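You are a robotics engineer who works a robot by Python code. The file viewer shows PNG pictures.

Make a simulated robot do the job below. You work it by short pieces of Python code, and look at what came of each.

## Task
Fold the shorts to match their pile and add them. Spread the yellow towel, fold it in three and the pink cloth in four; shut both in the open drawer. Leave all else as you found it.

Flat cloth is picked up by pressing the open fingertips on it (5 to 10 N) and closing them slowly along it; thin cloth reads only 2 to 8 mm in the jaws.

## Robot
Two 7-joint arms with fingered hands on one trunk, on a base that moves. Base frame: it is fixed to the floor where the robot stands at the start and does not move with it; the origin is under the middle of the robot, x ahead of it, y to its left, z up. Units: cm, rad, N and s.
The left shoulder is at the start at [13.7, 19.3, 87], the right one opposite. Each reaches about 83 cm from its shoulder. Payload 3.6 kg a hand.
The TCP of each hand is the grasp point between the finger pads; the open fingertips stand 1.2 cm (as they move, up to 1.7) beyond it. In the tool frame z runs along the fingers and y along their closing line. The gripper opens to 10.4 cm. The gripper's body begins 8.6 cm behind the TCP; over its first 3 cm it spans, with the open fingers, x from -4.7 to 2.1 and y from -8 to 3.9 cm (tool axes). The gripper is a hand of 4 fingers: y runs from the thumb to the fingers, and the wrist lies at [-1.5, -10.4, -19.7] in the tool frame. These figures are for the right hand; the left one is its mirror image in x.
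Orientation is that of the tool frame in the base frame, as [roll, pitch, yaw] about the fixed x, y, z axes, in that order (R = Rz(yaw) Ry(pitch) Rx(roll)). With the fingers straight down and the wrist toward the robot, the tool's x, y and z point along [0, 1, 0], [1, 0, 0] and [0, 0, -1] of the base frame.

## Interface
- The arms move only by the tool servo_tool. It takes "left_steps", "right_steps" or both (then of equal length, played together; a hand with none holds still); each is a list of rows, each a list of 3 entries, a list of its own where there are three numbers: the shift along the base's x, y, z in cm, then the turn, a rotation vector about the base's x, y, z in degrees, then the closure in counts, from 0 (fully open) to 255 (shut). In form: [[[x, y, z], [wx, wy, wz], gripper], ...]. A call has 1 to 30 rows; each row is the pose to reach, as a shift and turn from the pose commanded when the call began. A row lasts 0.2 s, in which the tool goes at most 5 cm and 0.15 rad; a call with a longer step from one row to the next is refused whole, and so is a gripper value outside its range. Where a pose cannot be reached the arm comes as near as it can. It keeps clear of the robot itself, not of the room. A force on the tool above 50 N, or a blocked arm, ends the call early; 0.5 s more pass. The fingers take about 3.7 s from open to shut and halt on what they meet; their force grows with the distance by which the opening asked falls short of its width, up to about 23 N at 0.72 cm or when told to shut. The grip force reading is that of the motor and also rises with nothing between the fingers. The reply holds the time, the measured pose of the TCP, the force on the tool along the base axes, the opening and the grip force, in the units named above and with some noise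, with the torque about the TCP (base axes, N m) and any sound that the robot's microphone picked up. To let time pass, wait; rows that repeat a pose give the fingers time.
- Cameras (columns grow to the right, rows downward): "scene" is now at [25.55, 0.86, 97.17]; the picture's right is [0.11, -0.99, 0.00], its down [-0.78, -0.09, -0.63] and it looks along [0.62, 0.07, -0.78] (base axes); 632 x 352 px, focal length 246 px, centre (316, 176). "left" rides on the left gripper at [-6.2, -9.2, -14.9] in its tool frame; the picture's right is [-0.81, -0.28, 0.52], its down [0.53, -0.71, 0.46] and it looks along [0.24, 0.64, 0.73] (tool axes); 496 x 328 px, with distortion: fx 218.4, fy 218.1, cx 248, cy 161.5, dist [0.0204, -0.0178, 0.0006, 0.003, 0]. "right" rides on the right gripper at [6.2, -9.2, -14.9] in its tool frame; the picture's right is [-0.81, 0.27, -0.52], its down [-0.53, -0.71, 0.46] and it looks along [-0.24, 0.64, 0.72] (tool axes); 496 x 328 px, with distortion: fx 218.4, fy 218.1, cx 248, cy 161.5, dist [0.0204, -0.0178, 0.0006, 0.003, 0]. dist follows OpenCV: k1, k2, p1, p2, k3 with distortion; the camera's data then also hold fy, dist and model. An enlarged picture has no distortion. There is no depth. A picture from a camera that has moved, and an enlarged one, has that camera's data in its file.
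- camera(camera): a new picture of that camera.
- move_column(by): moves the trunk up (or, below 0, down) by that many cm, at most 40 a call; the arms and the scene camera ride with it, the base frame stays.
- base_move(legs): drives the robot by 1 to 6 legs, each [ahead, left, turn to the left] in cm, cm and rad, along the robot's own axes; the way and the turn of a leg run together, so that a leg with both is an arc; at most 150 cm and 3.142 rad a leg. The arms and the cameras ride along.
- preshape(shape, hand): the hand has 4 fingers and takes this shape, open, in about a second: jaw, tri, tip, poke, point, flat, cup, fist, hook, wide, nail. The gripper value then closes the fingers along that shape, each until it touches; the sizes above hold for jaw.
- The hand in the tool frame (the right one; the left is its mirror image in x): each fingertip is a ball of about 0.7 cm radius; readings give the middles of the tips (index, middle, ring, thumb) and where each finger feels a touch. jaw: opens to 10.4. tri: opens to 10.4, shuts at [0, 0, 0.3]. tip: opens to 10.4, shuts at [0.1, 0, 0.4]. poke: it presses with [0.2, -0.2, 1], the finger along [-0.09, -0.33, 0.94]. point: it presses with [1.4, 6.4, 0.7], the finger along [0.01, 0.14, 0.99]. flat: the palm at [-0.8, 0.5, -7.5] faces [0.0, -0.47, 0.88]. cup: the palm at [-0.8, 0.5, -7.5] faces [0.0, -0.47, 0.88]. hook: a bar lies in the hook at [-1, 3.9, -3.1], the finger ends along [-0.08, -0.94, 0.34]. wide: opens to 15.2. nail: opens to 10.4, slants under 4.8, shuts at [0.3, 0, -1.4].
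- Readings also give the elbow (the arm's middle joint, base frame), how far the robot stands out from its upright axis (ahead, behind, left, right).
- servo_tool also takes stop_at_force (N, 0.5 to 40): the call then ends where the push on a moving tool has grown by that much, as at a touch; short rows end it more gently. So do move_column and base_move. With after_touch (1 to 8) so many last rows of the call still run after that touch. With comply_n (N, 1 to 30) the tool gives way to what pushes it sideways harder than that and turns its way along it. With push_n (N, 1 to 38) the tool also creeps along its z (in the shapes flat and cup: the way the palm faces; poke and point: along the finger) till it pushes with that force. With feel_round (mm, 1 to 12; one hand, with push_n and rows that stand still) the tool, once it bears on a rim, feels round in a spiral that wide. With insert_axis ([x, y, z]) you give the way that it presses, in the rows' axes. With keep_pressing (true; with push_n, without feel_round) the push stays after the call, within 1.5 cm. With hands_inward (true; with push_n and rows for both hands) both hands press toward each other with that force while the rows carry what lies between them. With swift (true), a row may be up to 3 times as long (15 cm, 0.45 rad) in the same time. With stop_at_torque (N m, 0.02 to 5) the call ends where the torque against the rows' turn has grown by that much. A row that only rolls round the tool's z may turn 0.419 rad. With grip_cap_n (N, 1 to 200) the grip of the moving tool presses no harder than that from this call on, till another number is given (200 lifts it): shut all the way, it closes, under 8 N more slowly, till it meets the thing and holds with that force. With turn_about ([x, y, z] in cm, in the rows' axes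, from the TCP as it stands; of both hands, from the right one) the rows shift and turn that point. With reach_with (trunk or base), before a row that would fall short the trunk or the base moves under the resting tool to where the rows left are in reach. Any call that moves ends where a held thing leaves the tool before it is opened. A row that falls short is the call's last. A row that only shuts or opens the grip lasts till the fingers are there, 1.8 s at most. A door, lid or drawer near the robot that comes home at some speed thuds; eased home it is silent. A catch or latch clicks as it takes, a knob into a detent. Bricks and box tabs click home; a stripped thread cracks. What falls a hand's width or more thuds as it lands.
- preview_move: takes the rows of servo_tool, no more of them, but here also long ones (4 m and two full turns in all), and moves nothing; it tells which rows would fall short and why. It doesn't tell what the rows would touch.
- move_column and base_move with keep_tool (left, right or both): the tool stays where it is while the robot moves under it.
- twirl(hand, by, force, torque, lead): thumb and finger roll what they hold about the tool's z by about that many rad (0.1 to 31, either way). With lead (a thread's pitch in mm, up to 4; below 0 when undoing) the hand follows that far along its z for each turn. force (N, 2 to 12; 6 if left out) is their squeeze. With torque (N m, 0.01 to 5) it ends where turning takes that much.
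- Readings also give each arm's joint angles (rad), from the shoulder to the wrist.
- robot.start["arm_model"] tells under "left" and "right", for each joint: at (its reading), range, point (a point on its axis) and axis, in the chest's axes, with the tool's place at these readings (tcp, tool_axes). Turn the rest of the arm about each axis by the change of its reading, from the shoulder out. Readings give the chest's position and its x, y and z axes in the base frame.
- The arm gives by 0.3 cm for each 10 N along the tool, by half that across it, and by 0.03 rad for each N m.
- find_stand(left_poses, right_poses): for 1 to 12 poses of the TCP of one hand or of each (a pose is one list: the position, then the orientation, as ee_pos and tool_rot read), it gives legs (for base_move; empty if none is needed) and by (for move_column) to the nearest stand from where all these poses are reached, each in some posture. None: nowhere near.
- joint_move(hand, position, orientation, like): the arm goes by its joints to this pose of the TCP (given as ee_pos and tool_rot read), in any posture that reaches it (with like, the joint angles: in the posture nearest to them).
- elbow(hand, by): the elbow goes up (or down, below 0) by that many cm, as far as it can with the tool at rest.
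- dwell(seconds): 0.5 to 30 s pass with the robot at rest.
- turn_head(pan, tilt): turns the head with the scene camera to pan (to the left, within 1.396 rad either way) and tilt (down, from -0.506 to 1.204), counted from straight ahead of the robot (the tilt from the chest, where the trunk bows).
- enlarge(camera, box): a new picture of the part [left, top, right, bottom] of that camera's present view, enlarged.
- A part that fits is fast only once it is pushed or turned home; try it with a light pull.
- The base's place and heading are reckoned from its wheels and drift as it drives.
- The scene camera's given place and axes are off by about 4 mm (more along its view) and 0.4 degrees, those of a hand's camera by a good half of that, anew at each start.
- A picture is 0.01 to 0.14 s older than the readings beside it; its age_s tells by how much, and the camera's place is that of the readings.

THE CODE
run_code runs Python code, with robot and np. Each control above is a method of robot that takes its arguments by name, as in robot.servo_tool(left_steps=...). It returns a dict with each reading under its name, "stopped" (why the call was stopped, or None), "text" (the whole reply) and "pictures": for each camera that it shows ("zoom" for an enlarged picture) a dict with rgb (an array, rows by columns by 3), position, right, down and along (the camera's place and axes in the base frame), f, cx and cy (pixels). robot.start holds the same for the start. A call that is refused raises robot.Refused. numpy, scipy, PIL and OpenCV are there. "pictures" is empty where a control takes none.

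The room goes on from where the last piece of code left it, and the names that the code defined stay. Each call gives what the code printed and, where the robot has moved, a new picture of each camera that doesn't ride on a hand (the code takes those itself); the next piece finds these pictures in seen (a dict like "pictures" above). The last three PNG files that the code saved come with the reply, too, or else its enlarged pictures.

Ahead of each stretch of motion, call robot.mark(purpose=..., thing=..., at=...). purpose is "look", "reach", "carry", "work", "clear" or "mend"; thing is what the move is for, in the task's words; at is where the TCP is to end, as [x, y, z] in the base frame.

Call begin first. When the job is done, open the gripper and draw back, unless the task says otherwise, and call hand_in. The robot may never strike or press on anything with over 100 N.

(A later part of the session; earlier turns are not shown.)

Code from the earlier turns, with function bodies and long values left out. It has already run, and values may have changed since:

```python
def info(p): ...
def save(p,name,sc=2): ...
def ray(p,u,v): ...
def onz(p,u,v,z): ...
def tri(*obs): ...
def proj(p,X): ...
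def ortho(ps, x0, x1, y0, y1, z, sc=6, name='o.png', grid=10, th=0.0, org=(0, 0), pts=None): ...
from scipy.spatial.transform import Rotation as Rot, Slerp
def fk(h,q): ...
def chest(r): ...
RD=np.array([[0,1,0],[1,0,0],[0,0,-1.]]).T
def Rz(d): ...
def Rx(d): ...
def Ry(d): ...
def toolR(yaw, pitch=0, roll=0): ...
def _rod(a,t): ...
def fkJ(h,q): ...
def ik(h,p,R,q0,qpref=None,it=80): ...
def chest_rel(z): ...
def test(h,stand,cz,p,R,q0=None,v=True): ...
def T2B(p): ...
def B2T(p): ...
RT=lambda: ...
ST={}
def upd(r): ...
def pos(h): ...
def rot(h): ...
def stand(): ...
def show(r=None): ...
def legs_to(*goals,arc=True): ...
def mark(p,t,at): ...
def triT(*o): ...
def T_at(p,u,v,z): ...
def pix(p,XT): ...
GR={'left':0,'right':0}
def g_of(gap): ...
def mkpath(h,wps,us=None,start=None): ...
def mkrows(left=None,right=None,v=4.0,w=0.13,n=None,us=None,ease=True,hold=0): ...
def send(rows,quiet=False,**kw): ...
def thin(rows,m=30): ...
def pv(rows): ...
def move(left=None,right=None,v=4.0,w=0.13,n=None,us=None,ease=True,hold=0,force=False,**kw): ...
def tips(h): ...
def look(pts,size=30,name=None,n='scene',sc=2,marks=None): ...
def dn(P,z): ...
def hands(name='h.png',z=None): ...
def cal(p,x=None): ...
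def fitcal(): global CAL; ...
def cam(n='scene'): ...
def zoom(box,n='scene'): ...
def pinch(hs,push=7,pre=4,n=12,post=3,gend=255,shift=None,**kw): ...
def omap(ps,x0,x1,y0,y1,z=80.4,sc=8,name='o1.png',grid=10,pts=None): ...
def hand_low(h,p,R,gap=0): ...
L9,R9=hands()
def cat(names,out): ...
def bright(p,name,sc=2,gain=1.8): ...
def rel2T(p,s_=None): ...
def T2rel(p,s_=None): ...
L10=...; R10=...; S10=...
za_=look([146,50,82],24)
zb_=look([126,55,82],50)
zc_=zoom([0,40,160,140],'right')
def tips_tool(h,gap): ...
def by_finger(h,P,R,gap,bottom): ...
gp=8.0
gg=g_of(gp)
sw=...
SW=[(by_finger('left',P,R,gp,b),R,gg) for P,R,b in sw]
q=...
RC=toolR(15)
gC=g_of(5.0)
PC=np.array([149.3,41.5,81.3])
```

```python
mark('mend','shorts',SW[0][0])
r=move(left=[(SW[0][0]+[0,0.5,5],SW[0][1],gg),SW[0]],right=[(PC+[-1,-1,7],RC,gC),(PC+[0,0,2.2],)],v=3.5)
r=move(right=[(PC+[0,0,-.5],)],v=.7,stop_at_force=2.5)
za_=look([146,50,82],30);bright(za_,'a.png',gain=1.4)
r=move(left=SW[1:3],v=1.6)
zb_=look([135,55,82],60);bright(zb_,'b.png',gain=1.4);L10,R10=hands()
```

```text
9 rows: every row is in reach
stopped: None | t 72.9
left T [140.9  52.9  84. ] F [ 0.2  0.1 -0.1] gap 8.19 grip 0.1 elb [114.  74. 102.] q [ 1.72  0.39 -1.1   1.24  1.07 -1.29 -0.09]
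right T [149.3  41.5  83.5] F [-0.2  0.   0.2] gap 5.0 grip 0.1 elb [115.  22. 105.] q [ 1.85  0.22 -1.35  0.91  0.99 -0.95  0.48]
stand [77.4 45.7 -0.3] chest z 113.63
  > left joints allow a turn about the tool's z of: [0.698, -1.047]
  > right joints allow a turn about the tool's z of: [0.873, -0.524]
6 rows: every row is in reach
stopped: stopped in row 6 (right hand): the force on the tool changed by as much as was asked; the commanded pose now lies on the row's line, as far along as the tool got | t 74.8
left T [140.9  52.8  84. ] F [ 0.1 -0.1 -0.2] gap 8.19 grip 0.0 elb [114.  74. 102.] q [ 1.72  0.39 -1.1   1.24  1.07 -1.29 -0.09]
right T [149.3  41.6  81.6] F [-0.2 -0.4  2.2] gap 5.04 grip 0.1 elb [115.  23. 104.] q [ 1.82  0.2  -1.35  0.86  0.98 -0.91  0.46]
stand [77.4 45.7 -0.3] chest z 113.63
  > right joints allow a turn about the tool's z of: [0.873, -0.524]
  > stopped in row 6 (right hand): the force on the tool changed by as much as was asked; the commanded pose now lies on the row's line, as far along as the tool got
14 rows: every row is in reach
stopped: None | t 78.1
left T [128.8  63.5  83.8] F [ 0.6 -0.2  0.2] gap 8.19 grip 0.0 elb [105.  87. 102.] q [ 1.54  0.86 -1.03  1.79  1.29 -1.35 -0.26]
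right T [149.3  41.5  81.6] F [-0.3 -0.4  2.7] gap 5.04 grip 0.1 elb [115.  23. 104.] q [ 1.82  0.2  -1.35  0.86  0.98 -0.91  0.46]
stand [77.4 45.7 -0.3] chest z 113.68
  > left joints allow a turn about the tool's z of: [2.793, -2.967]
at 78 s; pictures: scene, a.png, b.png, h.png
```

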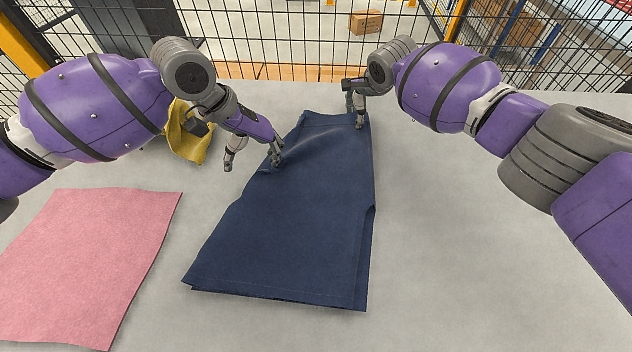

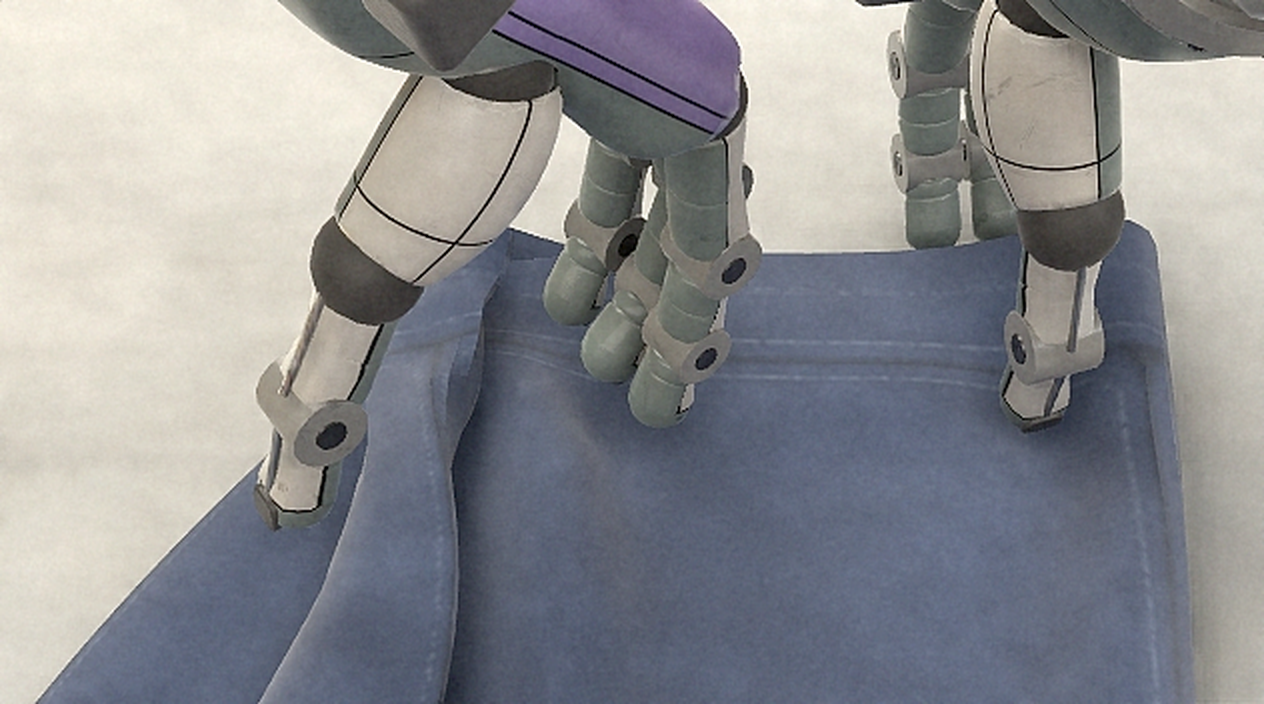

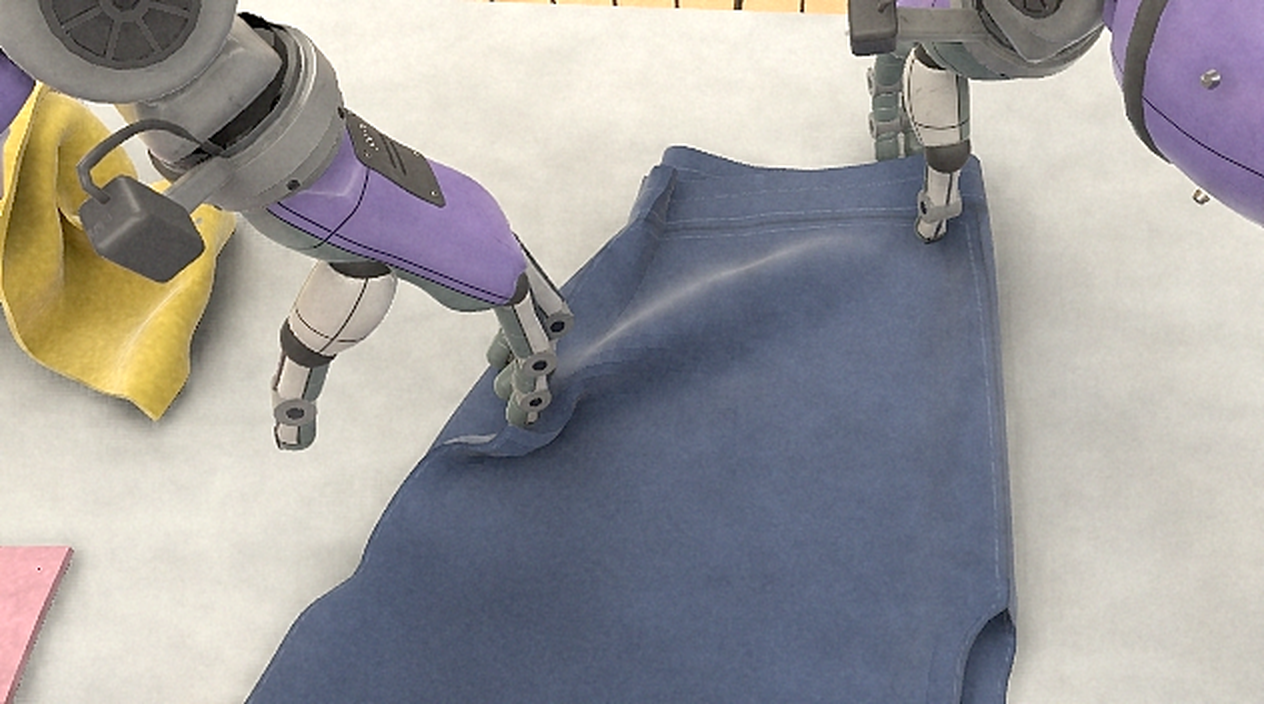

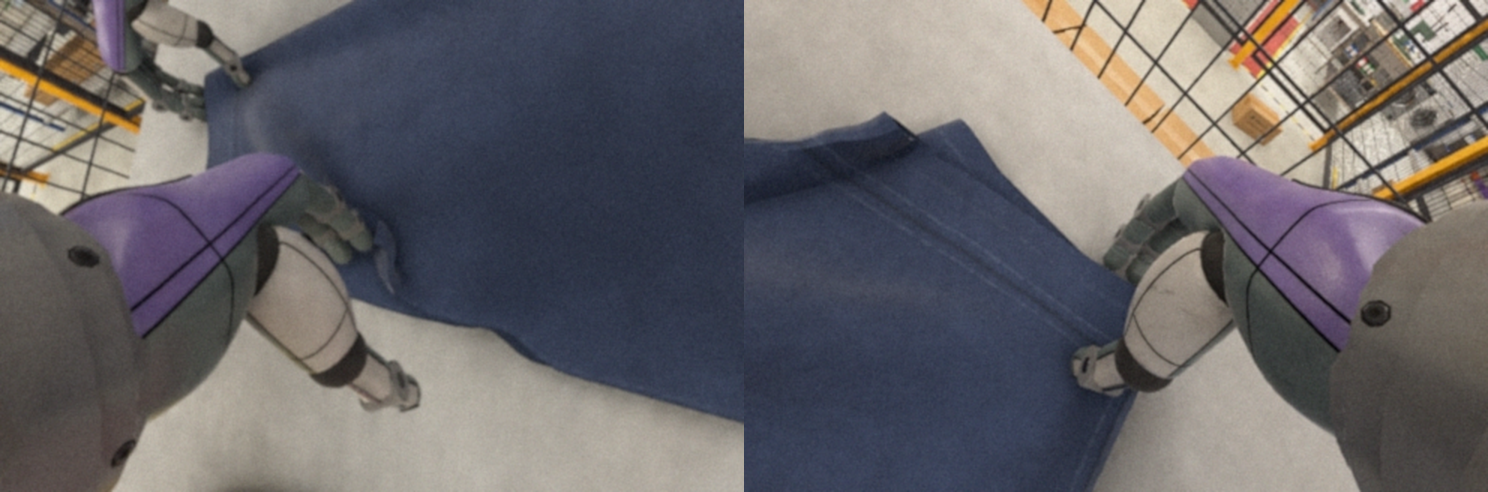

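```python
mark('reach','shorts',[147,53,88])
RDl=toolR(-15)
r=move(left=[((131.5,62.5,84.6),None,gg),((137,61,90),toolR(-40,-8),g_of(6.5)),((147,55,91),RDl,gC)],v=3,us=[.2,.55,1])
S10=cam();za_=look([146,50,82],30);bright(za_,'a.png',gain=1.4)
L10,R10=hands()
omap([S10,za_],95,160,30,80,z=81.3,sc=12,grid=5)
```

```text
11 rows: every row is in reach
stopped: None | t 80.9
left T [147.  55.  91.] F [-0.1 -0.1 -0.1] gap 5.0 grip 0.0 elb [114.  75. 104.] q [ 1.78  0.41 -1.02  1.23  0.87 -1.24  0.44]
right T [149.3  41.6  81.6] F [-0.4 -0.   2.1] gap 5.08 grip 0.0 elb [115.  23. 104.] q [ 1.82  0.2  -1.35  0.86  0.98 -0.91  0.47]
stand [77.4 45.7 -0.3] chest z 113.67
  > left joints allow a turn about the tool's z of: [1.047, -1.396]
at 81 s; pictures: scene, a.png, h.png, o1.png
```

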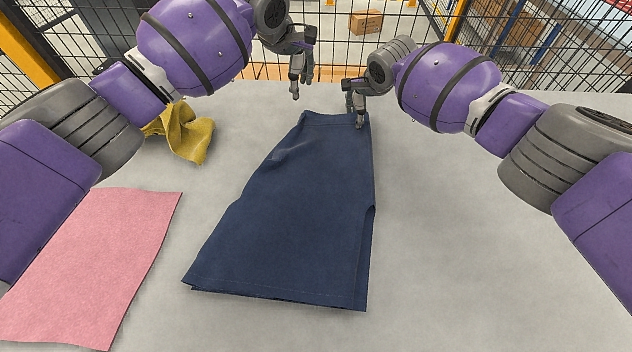

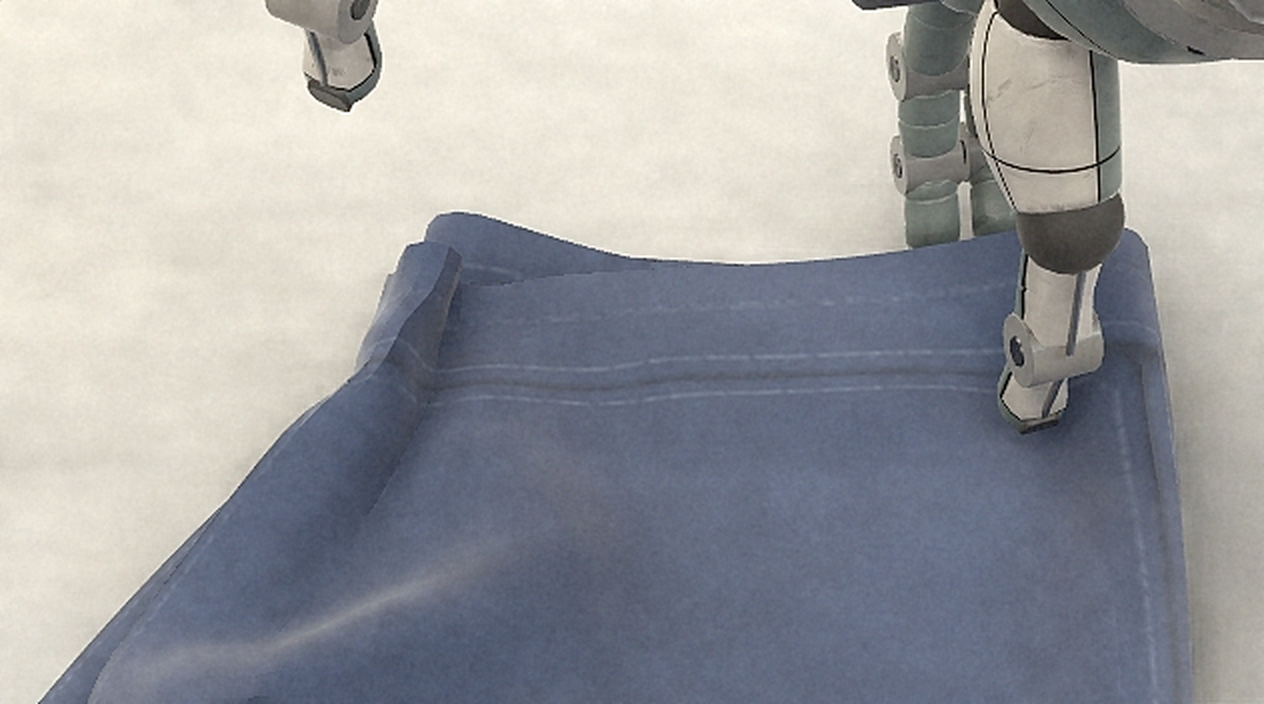

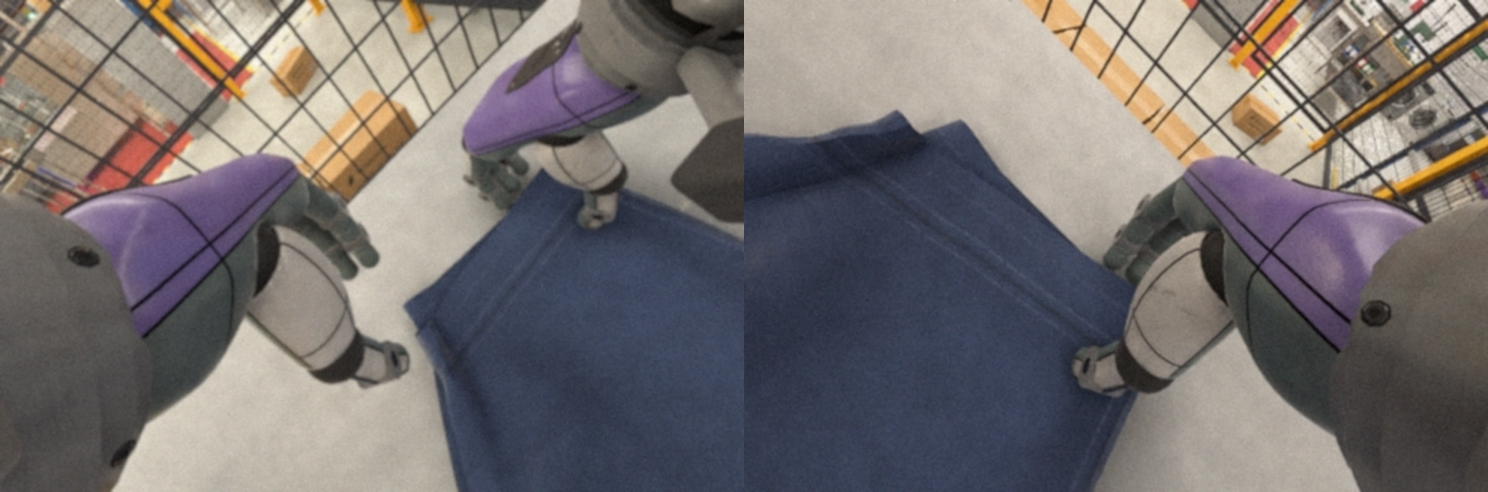

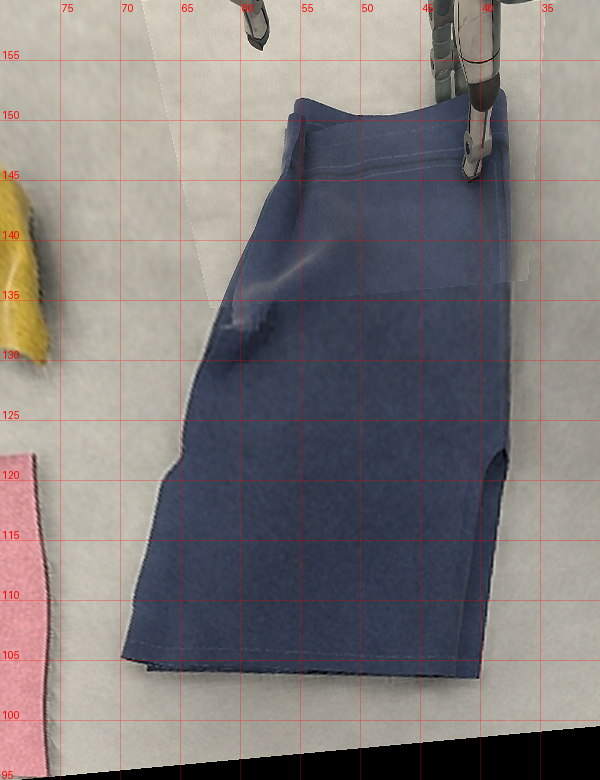

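```python
mark('reach','shorts',[148.7,52.1,81.4])
RL=toolR(-15,-4);RR=toolR(15,-3);gL=g_of(5.7)
r=move(left=[((148.8,52.1,85),RL,gL),((148.8,52.1,82.7),)],v=2.5)
r=move(left=[((148.8,52.1,80.8),)],v=.7,stop_at_force=2.5)
print(tips('left').round(1),tips('right').round(1))
za_=look([148,48,82],26);bright(za_,'a.png',gain=1.3);L10,R10=hands()
```

```text
6 rows: every row is in reach
stopped: None | t 82.6
left T [148.8  52.   82.7] F [ 0.1 -0.  -0.3] gap 5.6 grip 0.1 elb [115.  69. 102.] q [ 1.73  0.22 -1.05  0.89  0.84 -1.1   0.33]
right T [149.3  41.6  81.6] F [-0.3 -0.   1.3] gap 5.08 grip 0.0 elb [115.  23. 104.] q [ 1.82  0.2  -1.35  0.86  0.98 -0.91  0.47]
stand [77.4 45.7 -0.3] chest z 113.68
  > left joints allow a turn about the tool's z of: [0.524, -0.349]
5 rows: every row is in reach
stopped: stopped in row 5 (left hand): the force on the tool changed by as much as was asked; the commanded pose now lies on the row's line, as far along as the tool got | t 84.1
left T [148.8  52.1  81.5] F [-0.2  0.1  0.4] gap 5.67 grip 0.0 elb [115.  69. 102.] q [ 1.72  0.22 -1.05  0.87  0.83 -1.07  0.32]
right T [149.3  41.6  81.6] F [0.  0.2 0.9] gap 5.04 grip 0.1 elb [115.  23. 104.] q [ 1.82  0.2  -1.35  0.87  0.98 -0.91  0.47]
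stand [77.4 45.7 -0.3] chest z 113.67
  > left joints allow a turn about the tool's z of: [0.524, -0.349]
  > stopped in row 5 (left hand): the force on the tool changed by as much as was asked; the commanded pose now lies on the row's line, as far along as the tool got
[[152.   50.5  80.8]
 [152.4  52.2  80.8]
 [153.   53.8  81.3]
 [145.2  52.9  81.4]] [[152.2  43.   81.3]
 [152.6  41.4  81.2]
 [153.2  39.7  81.6]
 [146.   40.7  81.4]]
at 84 s; pictures: scene, a.png, h.png
```

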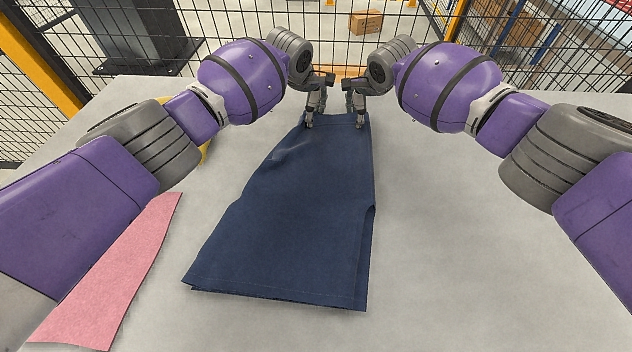

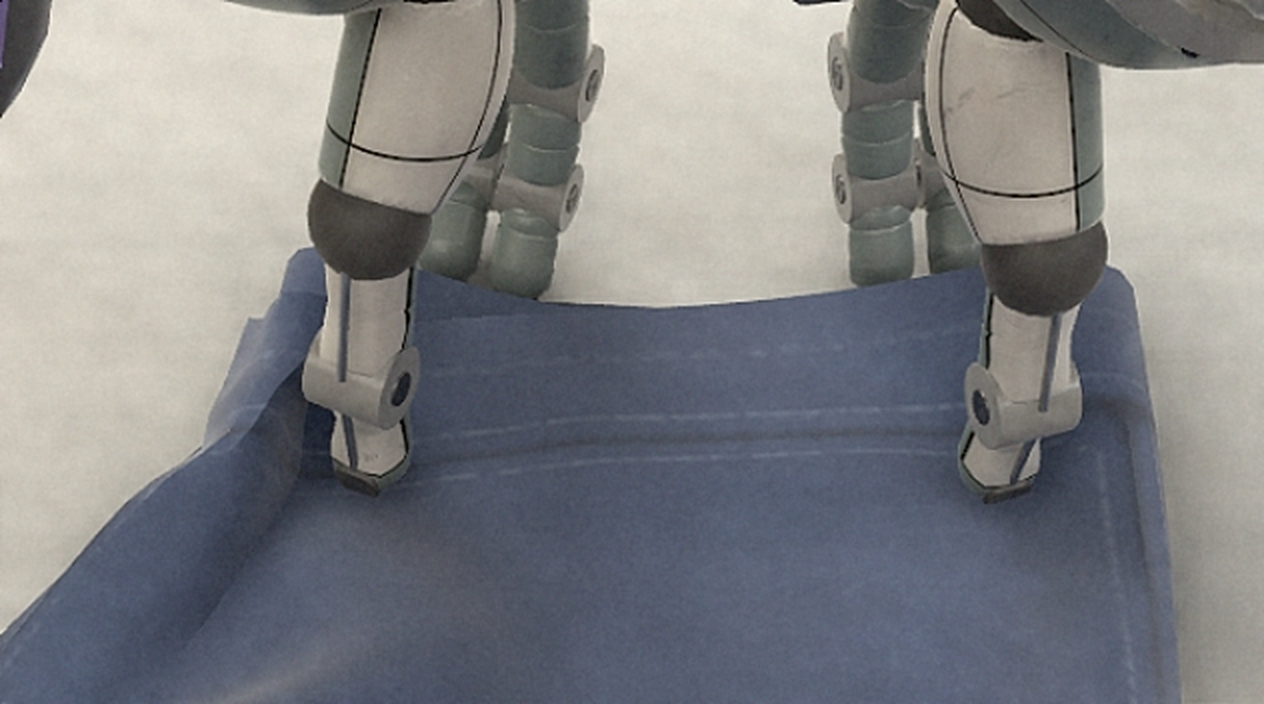

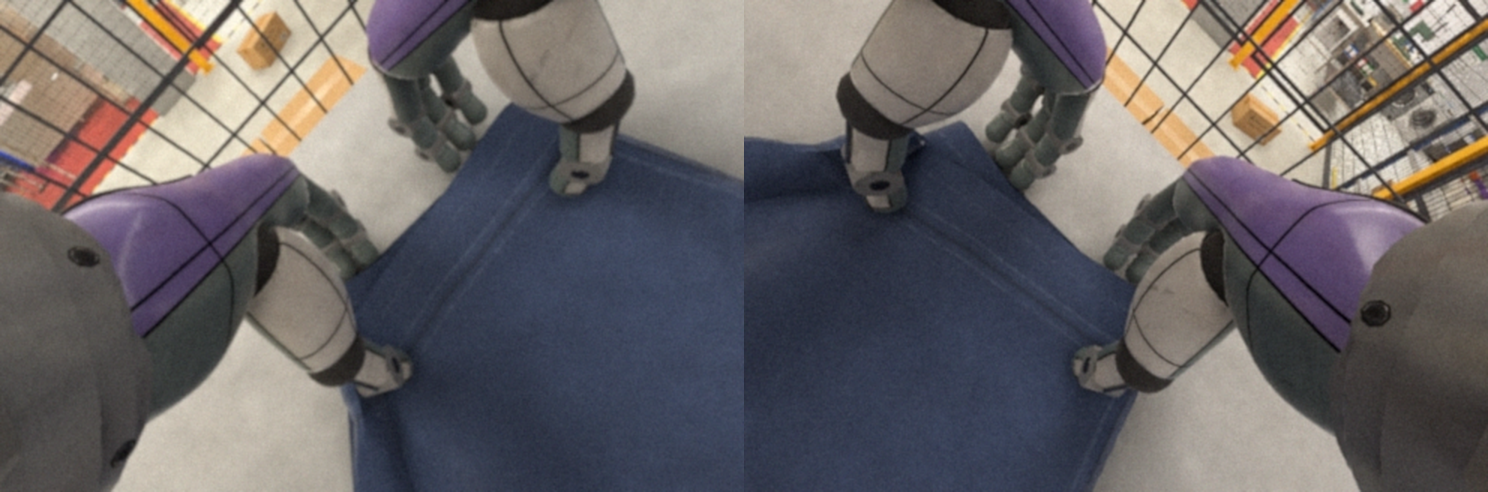

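```python
def pinch(hs,push=7,pre=4,n=12,post=3,gend=255,shift=None,Rs=None,**kw):
    rows={}
    for h in hs:
        g0=GR[h];sh=np.zeros(3) if shift is None or h not in shift else np.array(shift[h],float)
        w=np.zeros(3) if Rs is None or h not in Rs else RT()@Rot.from_matrix(Rs[h]@rot(h).T).as_rotvec(degrees=True)
        rows[h+'_steps']=[[[0,0,0],(w*min(1,(i+1)/2)).tolist(),g0] for i in range(pre)]+[[(RT()@sh*(i+1)/n).round(3).tolist(),w.tolist(),int(round(g0+(gend-g0)*(i+1)/n))] for i in range(n)]
        rows[h+'_steps']+=[rows[h+'_steps'][-1]]*post
    return send(rows,push_n=push,**kw)
mark('work','shorts',[148.8,52.6,81.3])
r=pinch(['left','right'],push=6,pre=3,n=10,post=2,shift={'left':(0,.6,0),'right':(0,-.5,0)},Rs={'right':RR})
za_=look([148,48,82],26);bright(za_,'a.png',gain=1.3);L10,R10=hands()
bright(zoom([20,30,220,160],'right'),'b.png',gain=1.4)
```

```text
stopped: None | t 91.0
left T [148.8  52.7  81.4] F [ 0.7 -0.5  7. ] gap 0.73 grip 23.1 elb [114.  69. 102.] q [ 1.71  0.23 -1.04  0.88  0.83 -1.06  0.31]
right T [149.3  41.2  81.4] F [-0.3  1.7  5.6] gap 0.66 grip 22.5 elb [115.  24. 104.] q [ 1.83  0.16 -1.34  0.78  1.02 -0.94  0.4 ]
stand [77.4 45.7 -0.3] chest z 113.68
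  > left_mean force: [0.93, -0.73, 6.95]
  > right_mean force: [-0.63, 1.53, 5.53]
  > left joints allow a turn about the tool's z of: [0.524, -0.524]
  > right joints allow a turn about the tool's z of: [0.524, -0.349]
at 91 s; pictures: scene, a.png, h.png, b.png
```

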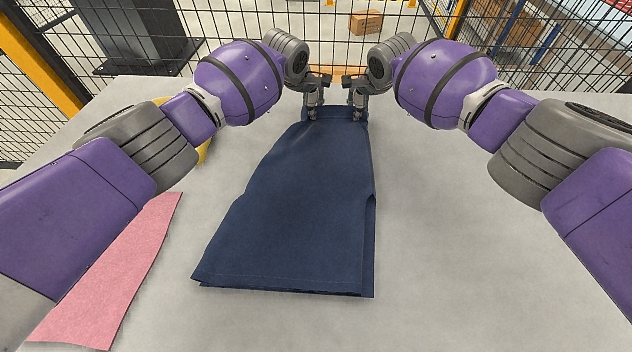

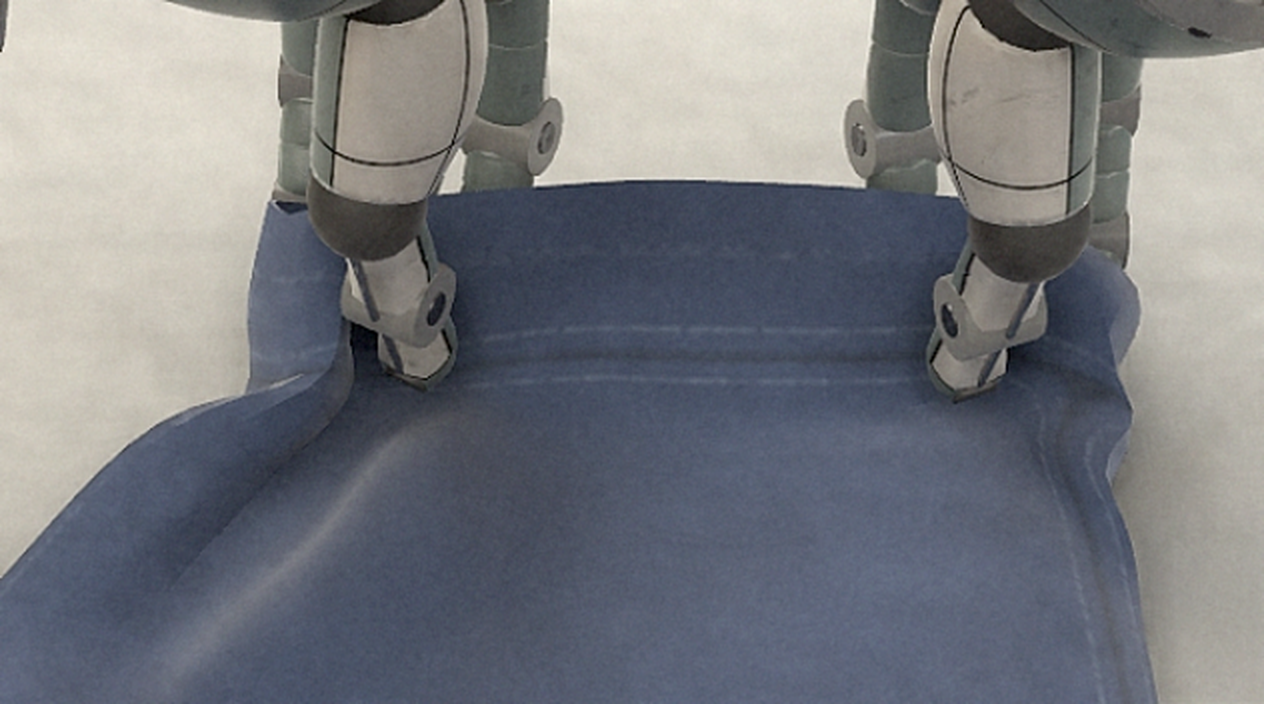

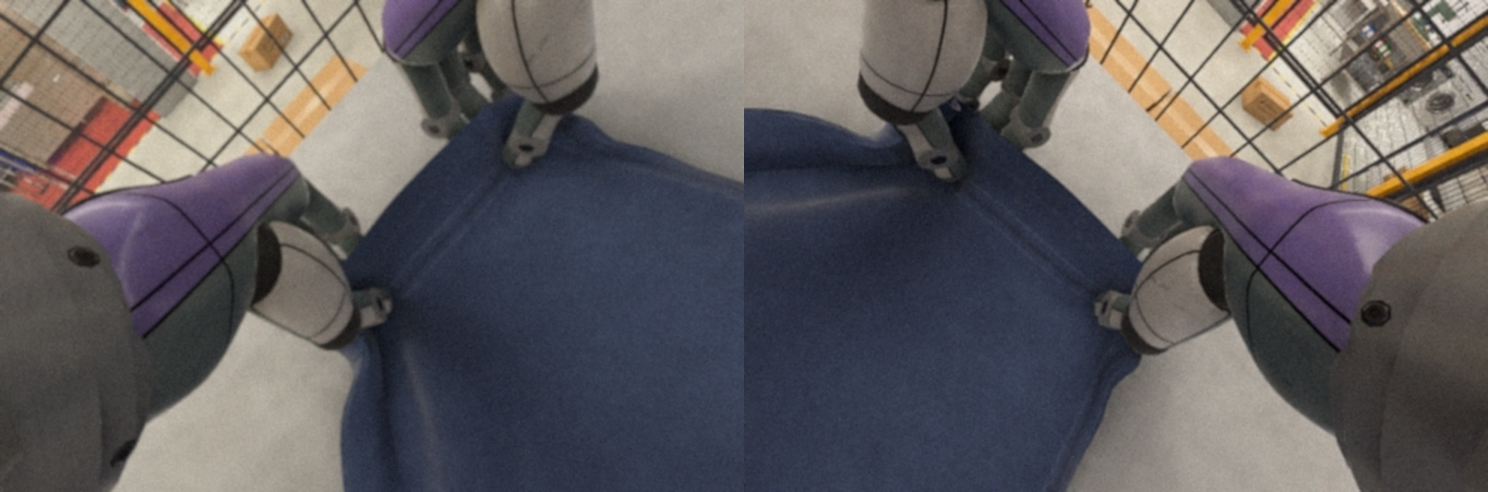

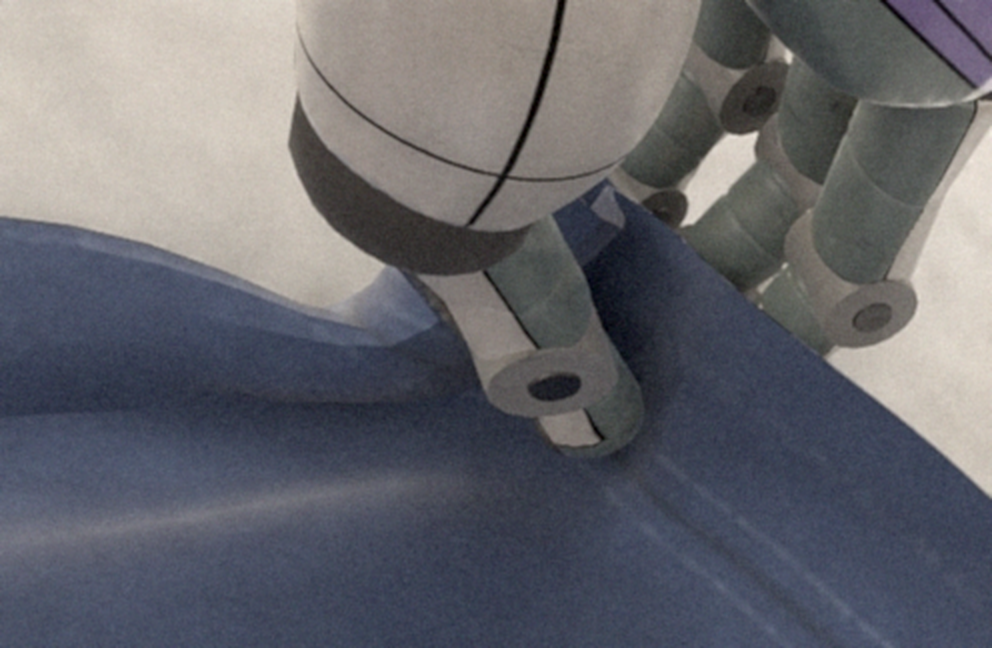

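```python
mark('carry','shorts',[133,47,112])
r=move(left=[((148,52.7,85),None),((141,52.7,97),toolR(-15,6)),((134,52.7,112),toolR(-15,20))],right=[((148.5,41.2,85),None),((141.3,41.2,97),toolR(15,6)),((134,41.2,112),toolR(15,20))],v=3.5)
S11=cam();L10,R10=hands()
```

```text
12 rows: every row is in reach
stopped: None | t 94.0
left T [133.9  52.8 111.5] F [-0.1 -1.6 -1. ] gap 0.63 grip 22.7 elb [112.  80. 109.] q [ 1.9   0.6  -0.81  2.04  0.82 -1.65  0.82]
right T [134.   41.  111.6] F [-0.4  1.6 -0.5] gap 0.35 grip 22.8 elb [112.  10. 115.] q [ 2.14  0.63 -1.13  2.    0.92 -1.48  1.  ]
stand [77.4 45.7 -0.3] chest z 113.67
  > left joints allow a turn about the tool's z of: [3.491, -2.269]
  > right joints allow a turn about the tool's z of: [2.618, -3.491]
at 96 s; pictures: scene, h.png
```

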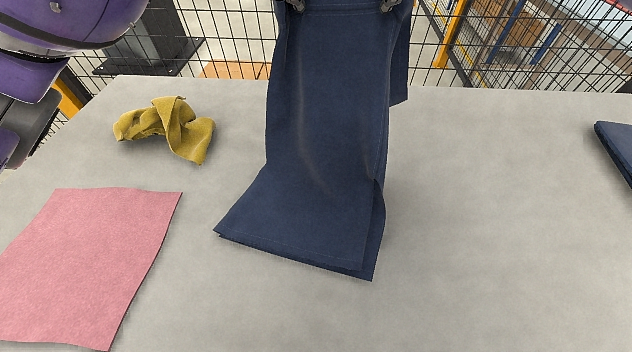

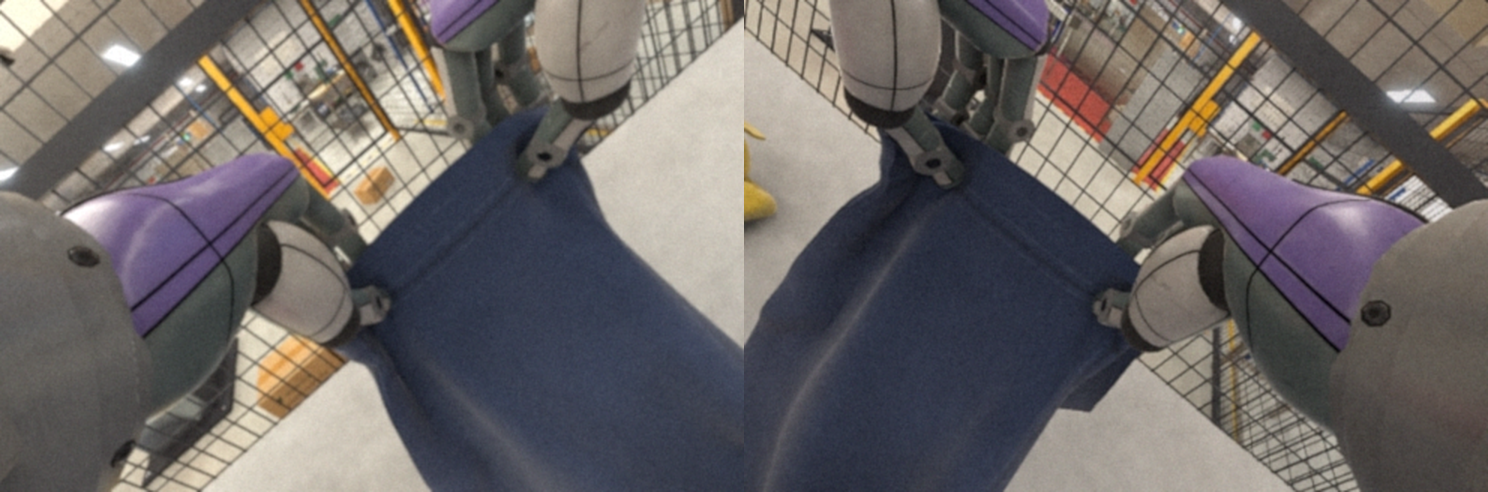

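```python
za_=zoom([200,0,470,150]);bright(za_,'a.png',gain=1.4)
zb_=zoom([120,140,450,320]);bright(zb_,'b.png',gain=1.4)
zc_=zoom([130,150,330,300],'right');bright(zc_,'c.png',gain=1.4)
print(triT((S11,407,99),(R10,(1089-744)/1.5,410/1.5)))
```

```text
(array([143.2,  32.4,  91.9]), [0.75, 0.75])
at 97 s; pictures: a.png, b.png, c.png
```

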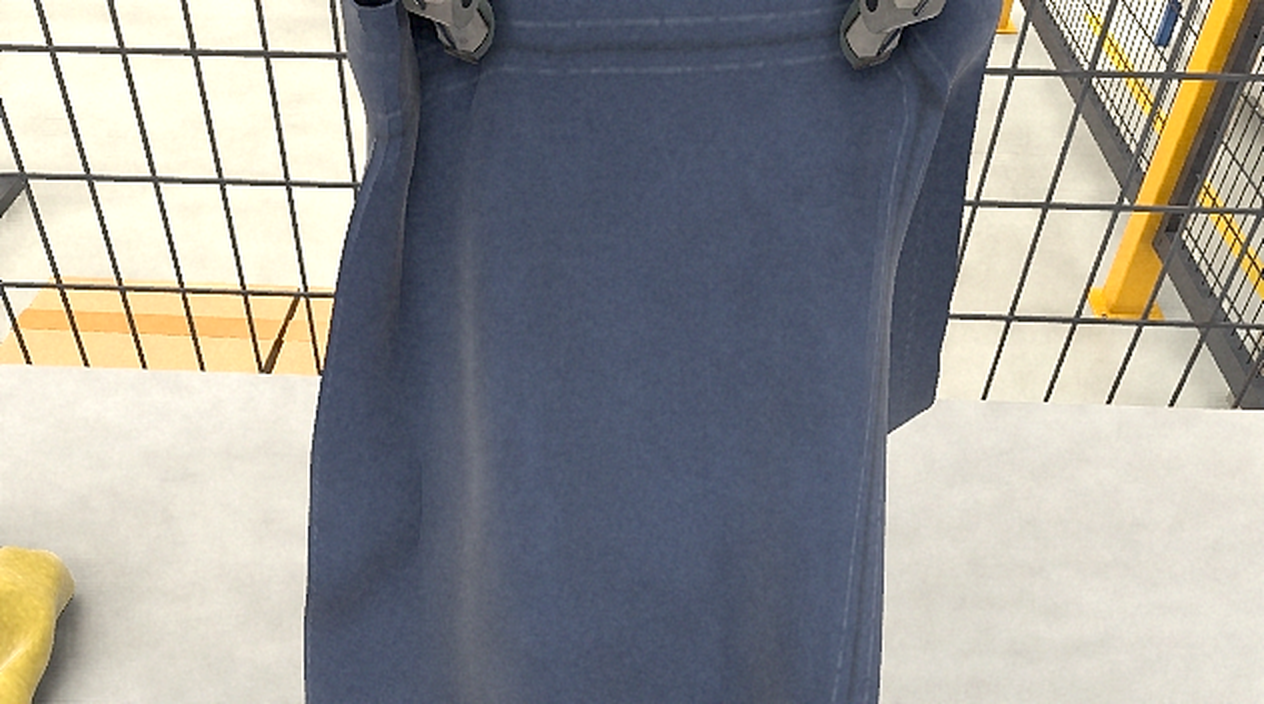

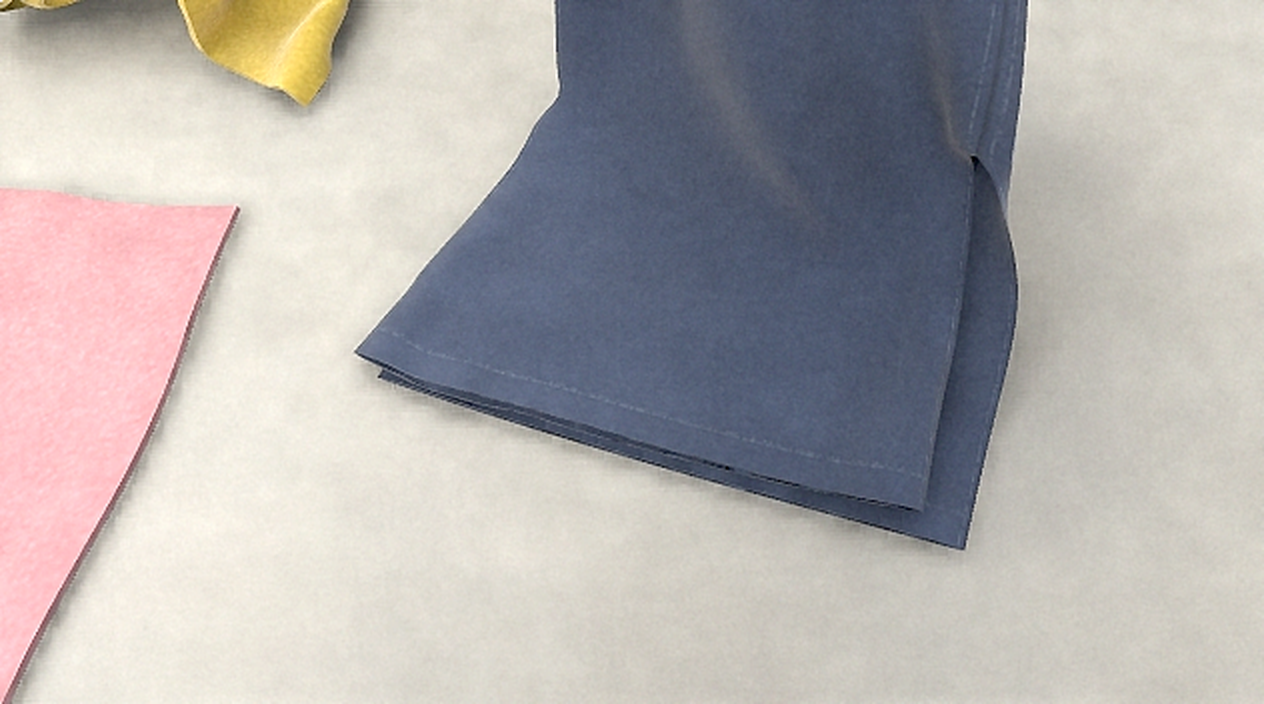

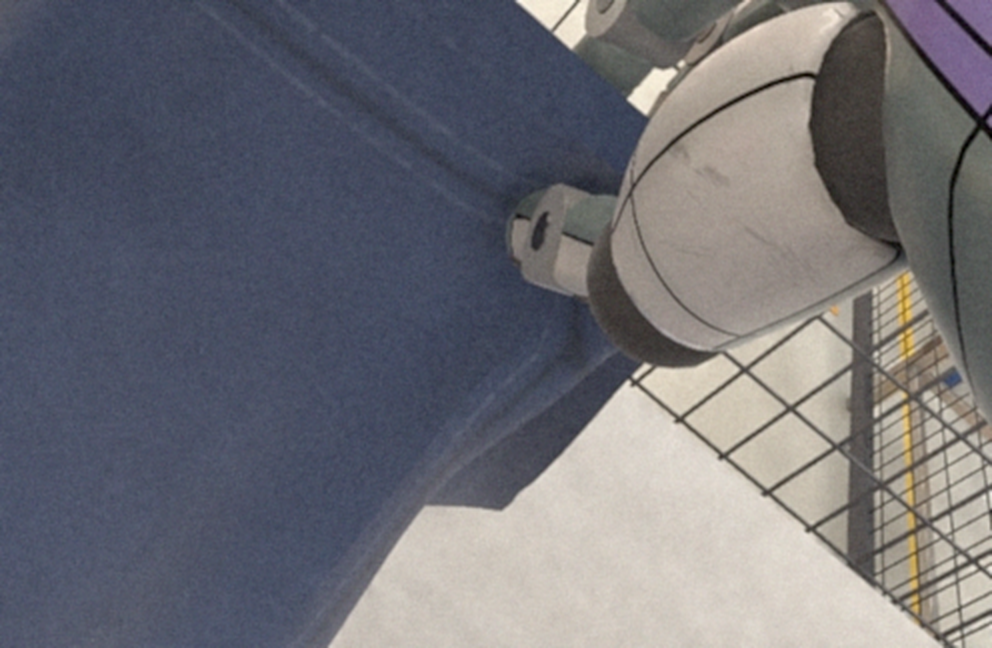

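```python
def toolRp(yaw,pitch,hd=0): return Rz(hd)@Ry(-pitch)@Rz(yaw)@RD
for back,pit in((27,55),(30,55),(27,45)):
  for f in(toolR,toolRp):
    x=90.5+back
    print(back,pit,f.__name__,hand_low('left',(0,0,84),f(-15,pit)))
    pv(mkrows(left=[((124+back,52.5,111.5),),((x,52.5,84),f(-15,pit))],right=[((124+back,41.3,111.5),),((x,41.3,84),f(15,pit))]))
    test('left',stand(),113.65,(x,52.5,84),f(-15,pit),np.array(ST['left_joint angles']))
```

```text
27 55 toolR [82.6 83.6 83.9 81.8 82.  82.4 82.4 92.1 92.1 82.3]
18 rows: every row is in reach
left [118.  52.  84.] err 0.2 q [ 0.39  0.79 -0.95  2.36 -1.3  -0.88  1.56] marg 0.16 j4 elb [ 6. 40. 89.] wr [19. 14. 87.]
27 55 toolRp [82.6 83.5 84.4 82.4 81.  83.6 82.2 93.  91.6 82.4]
18 rows: every row is in reach
left [118.  52.  84.] err 0.1 q [ 0.43  0.7  -1.03  2.36 -1.28 -1.03  1.24] marg 0.16 j4 elb [ 7. 38. 87.] wr [18. 11. 87.]
30 55 toolR [82.6 83.6 83.9 81.8 82.  82.4 82.4 92.1 92.1 82.3]
19 rows: every row is in reach
left [120.  52.  84.] err 0.0 q [ 0.    0.13 -0.27  2.3  -0.31 -0.15  0.28] marg 0.21 j4 elb [-6. 23. 85.] wr [22. 14. 87.]
30 55 toolRp [82.6 83.5 84.4 82.4 81.  83.6 82.2 93.  91.6 82.4]
19 rows: every row is in reach
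left [120.  52.  84.] err 0.1 q [ 0.44  0.65 -0.92  2.31 -1.2  -0.94  1.19] marg 0.20 j4 elb [ 7. 36. 86.] wr [21. 11. 87.]
27 45 toolR [82.6 83.5 83.8 85.6 85.  84.4 84.4 92.8 92.8 83.4]
18 rows: every row is in reach
left [118.  52.  84.] err 0.0 q [-0.04  0.21 -0.34  2.46 -0.34 -0.44  0.31] marg 0.05 j4 elb [-6. 25. 85.] wr [20. 14. 91.]
27 45 toolRp [82.6 83.4 84.3 86.1 84.1 85.5 84.2 93.6 92.4 83.5]
18 rows: every row is in reach
left [118.  52.  84.] err 0.0 q [ 0.21  0.5  -0.71  2.46 -0.92 -0.85  0.81] marg 0.05 j4 elb [ 1. 33. 85.] wr [19. 11. 91.]
at 97 s; pictures: scene
```

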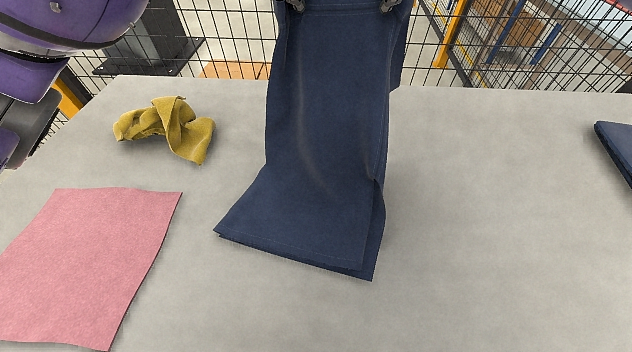

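```python
mark('mend','shorts',[122,47,111.5])
r=upd(robot.move_column(by=11,keep_tool='both'));show(r)
print(ST['chest position'],ST['chest axes'],ST['stands out'],ST['trunk travel left (down, up)'])
CH=[(88.42,12.57,44.66),(113.67,6.34,31.08)]
def note_chest():
    c=T2rel(B2T(ST['chest position']));b=np.degrees(np.arcsin(-ST['chest axes'][0][2]));CH.append((c[2],c[0],b));CH.sort();print(CH)
note_chest()
def chest_rel(z):
    a=np.array(CH);return np.array([np.interp(z,a[:,0],a[:,1]),0,z]),Ry(np.interp(z,a[:,0],a[:,2]))
r=upd(robot.base_move(legs=[[-12,0,0]]));show(r)
r=upd(robot.base_move(legs=[[-16,0,0]],keep_tool='both'));show(r)
S11=cam()
```

```text
stopped: None | t 99.4
left T [134.   52.8 111.4] F [-0.  -1.2 -1. ] gap 0.63 grip 23.2 elb [107.  82. 115.] q [ 1.51  0.68 -0.99  2.04  0.62 -1.36  0.88]
right T [134.1  41.1 111.4] F [ 0.2  1.9 -0.8] gap 0.35 grip 22.6 elb [108.   9. 121.] q [ 1.79  0.67 -1.33  2.    0.68 -1.25  1.1 ]
stand [77.4 45.7 -0.3] chest z 124.95
[69.87, 60.77, 124.95] [[0.9195, 0.1756, -0.3517], [-0.1876, 0.9822, 0.0], [0.3455, 0.066, 0.9361]] [61.0, 26.0, 44.0, 43.0] [-46.9, 6.7]
[(88.42, 12.57, 44.66), (113.67, 6.34, 31.08), (np.float64(124.95), np.float64(3.14157591445635), np.float64(20.591330011941))]
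stopped: None | t 101.6
left T [122.3  53.  111.4] F [ 0.3 -1.2 -0.8] gap 0.63 grip 23.6 elb [ 95.  83. 115.] q [ 1.52  0.68 -0.98  2.04  0.62 -1.37  0.88]
right T [122.4  41.3 111.5] F [ 0.2  1.5 -1. ] gap 0.35 grip 22.5 elb [ 96.   9. 121.] q [ 1.8   0.67 -1.33  2.    0.68 -1.25  1.1 ]
stand [65.7 45.9 -0.5] chest z 124.95
stopped: None | t 106.0
left T [122.6  53.1 111.5] F [ 0.2 -0.6 -0.9] gap 0.63 grip 23.3 elb [ 84.  75. 118.] q [ 1.67  0.39 -1.01  1.24  0.72 -1.02  0.51]
right T [122.7  41.4 111.5] F [ 0.1  0.8 -0.7] gap 0.35 grip 23.3 elb [ 85.  18. 122.] q [ 1.84  0.37 -1.32  1.18  0.85 -0.9   0.66]
stand [49.7 45.6 -0.5] chest z 124.88
at 106 s; pictures: scene
```

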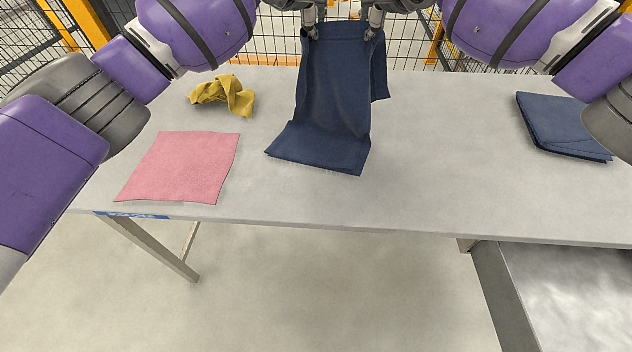

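```python
za_=zoom([240,10,420,185]);bright(za_,'a.png',gain=1.4)
omap([S11],80,150,0,110,z=80,sc=10,grid=5)
```

```text
at 106 s; pictures: a.png, o1.png
```

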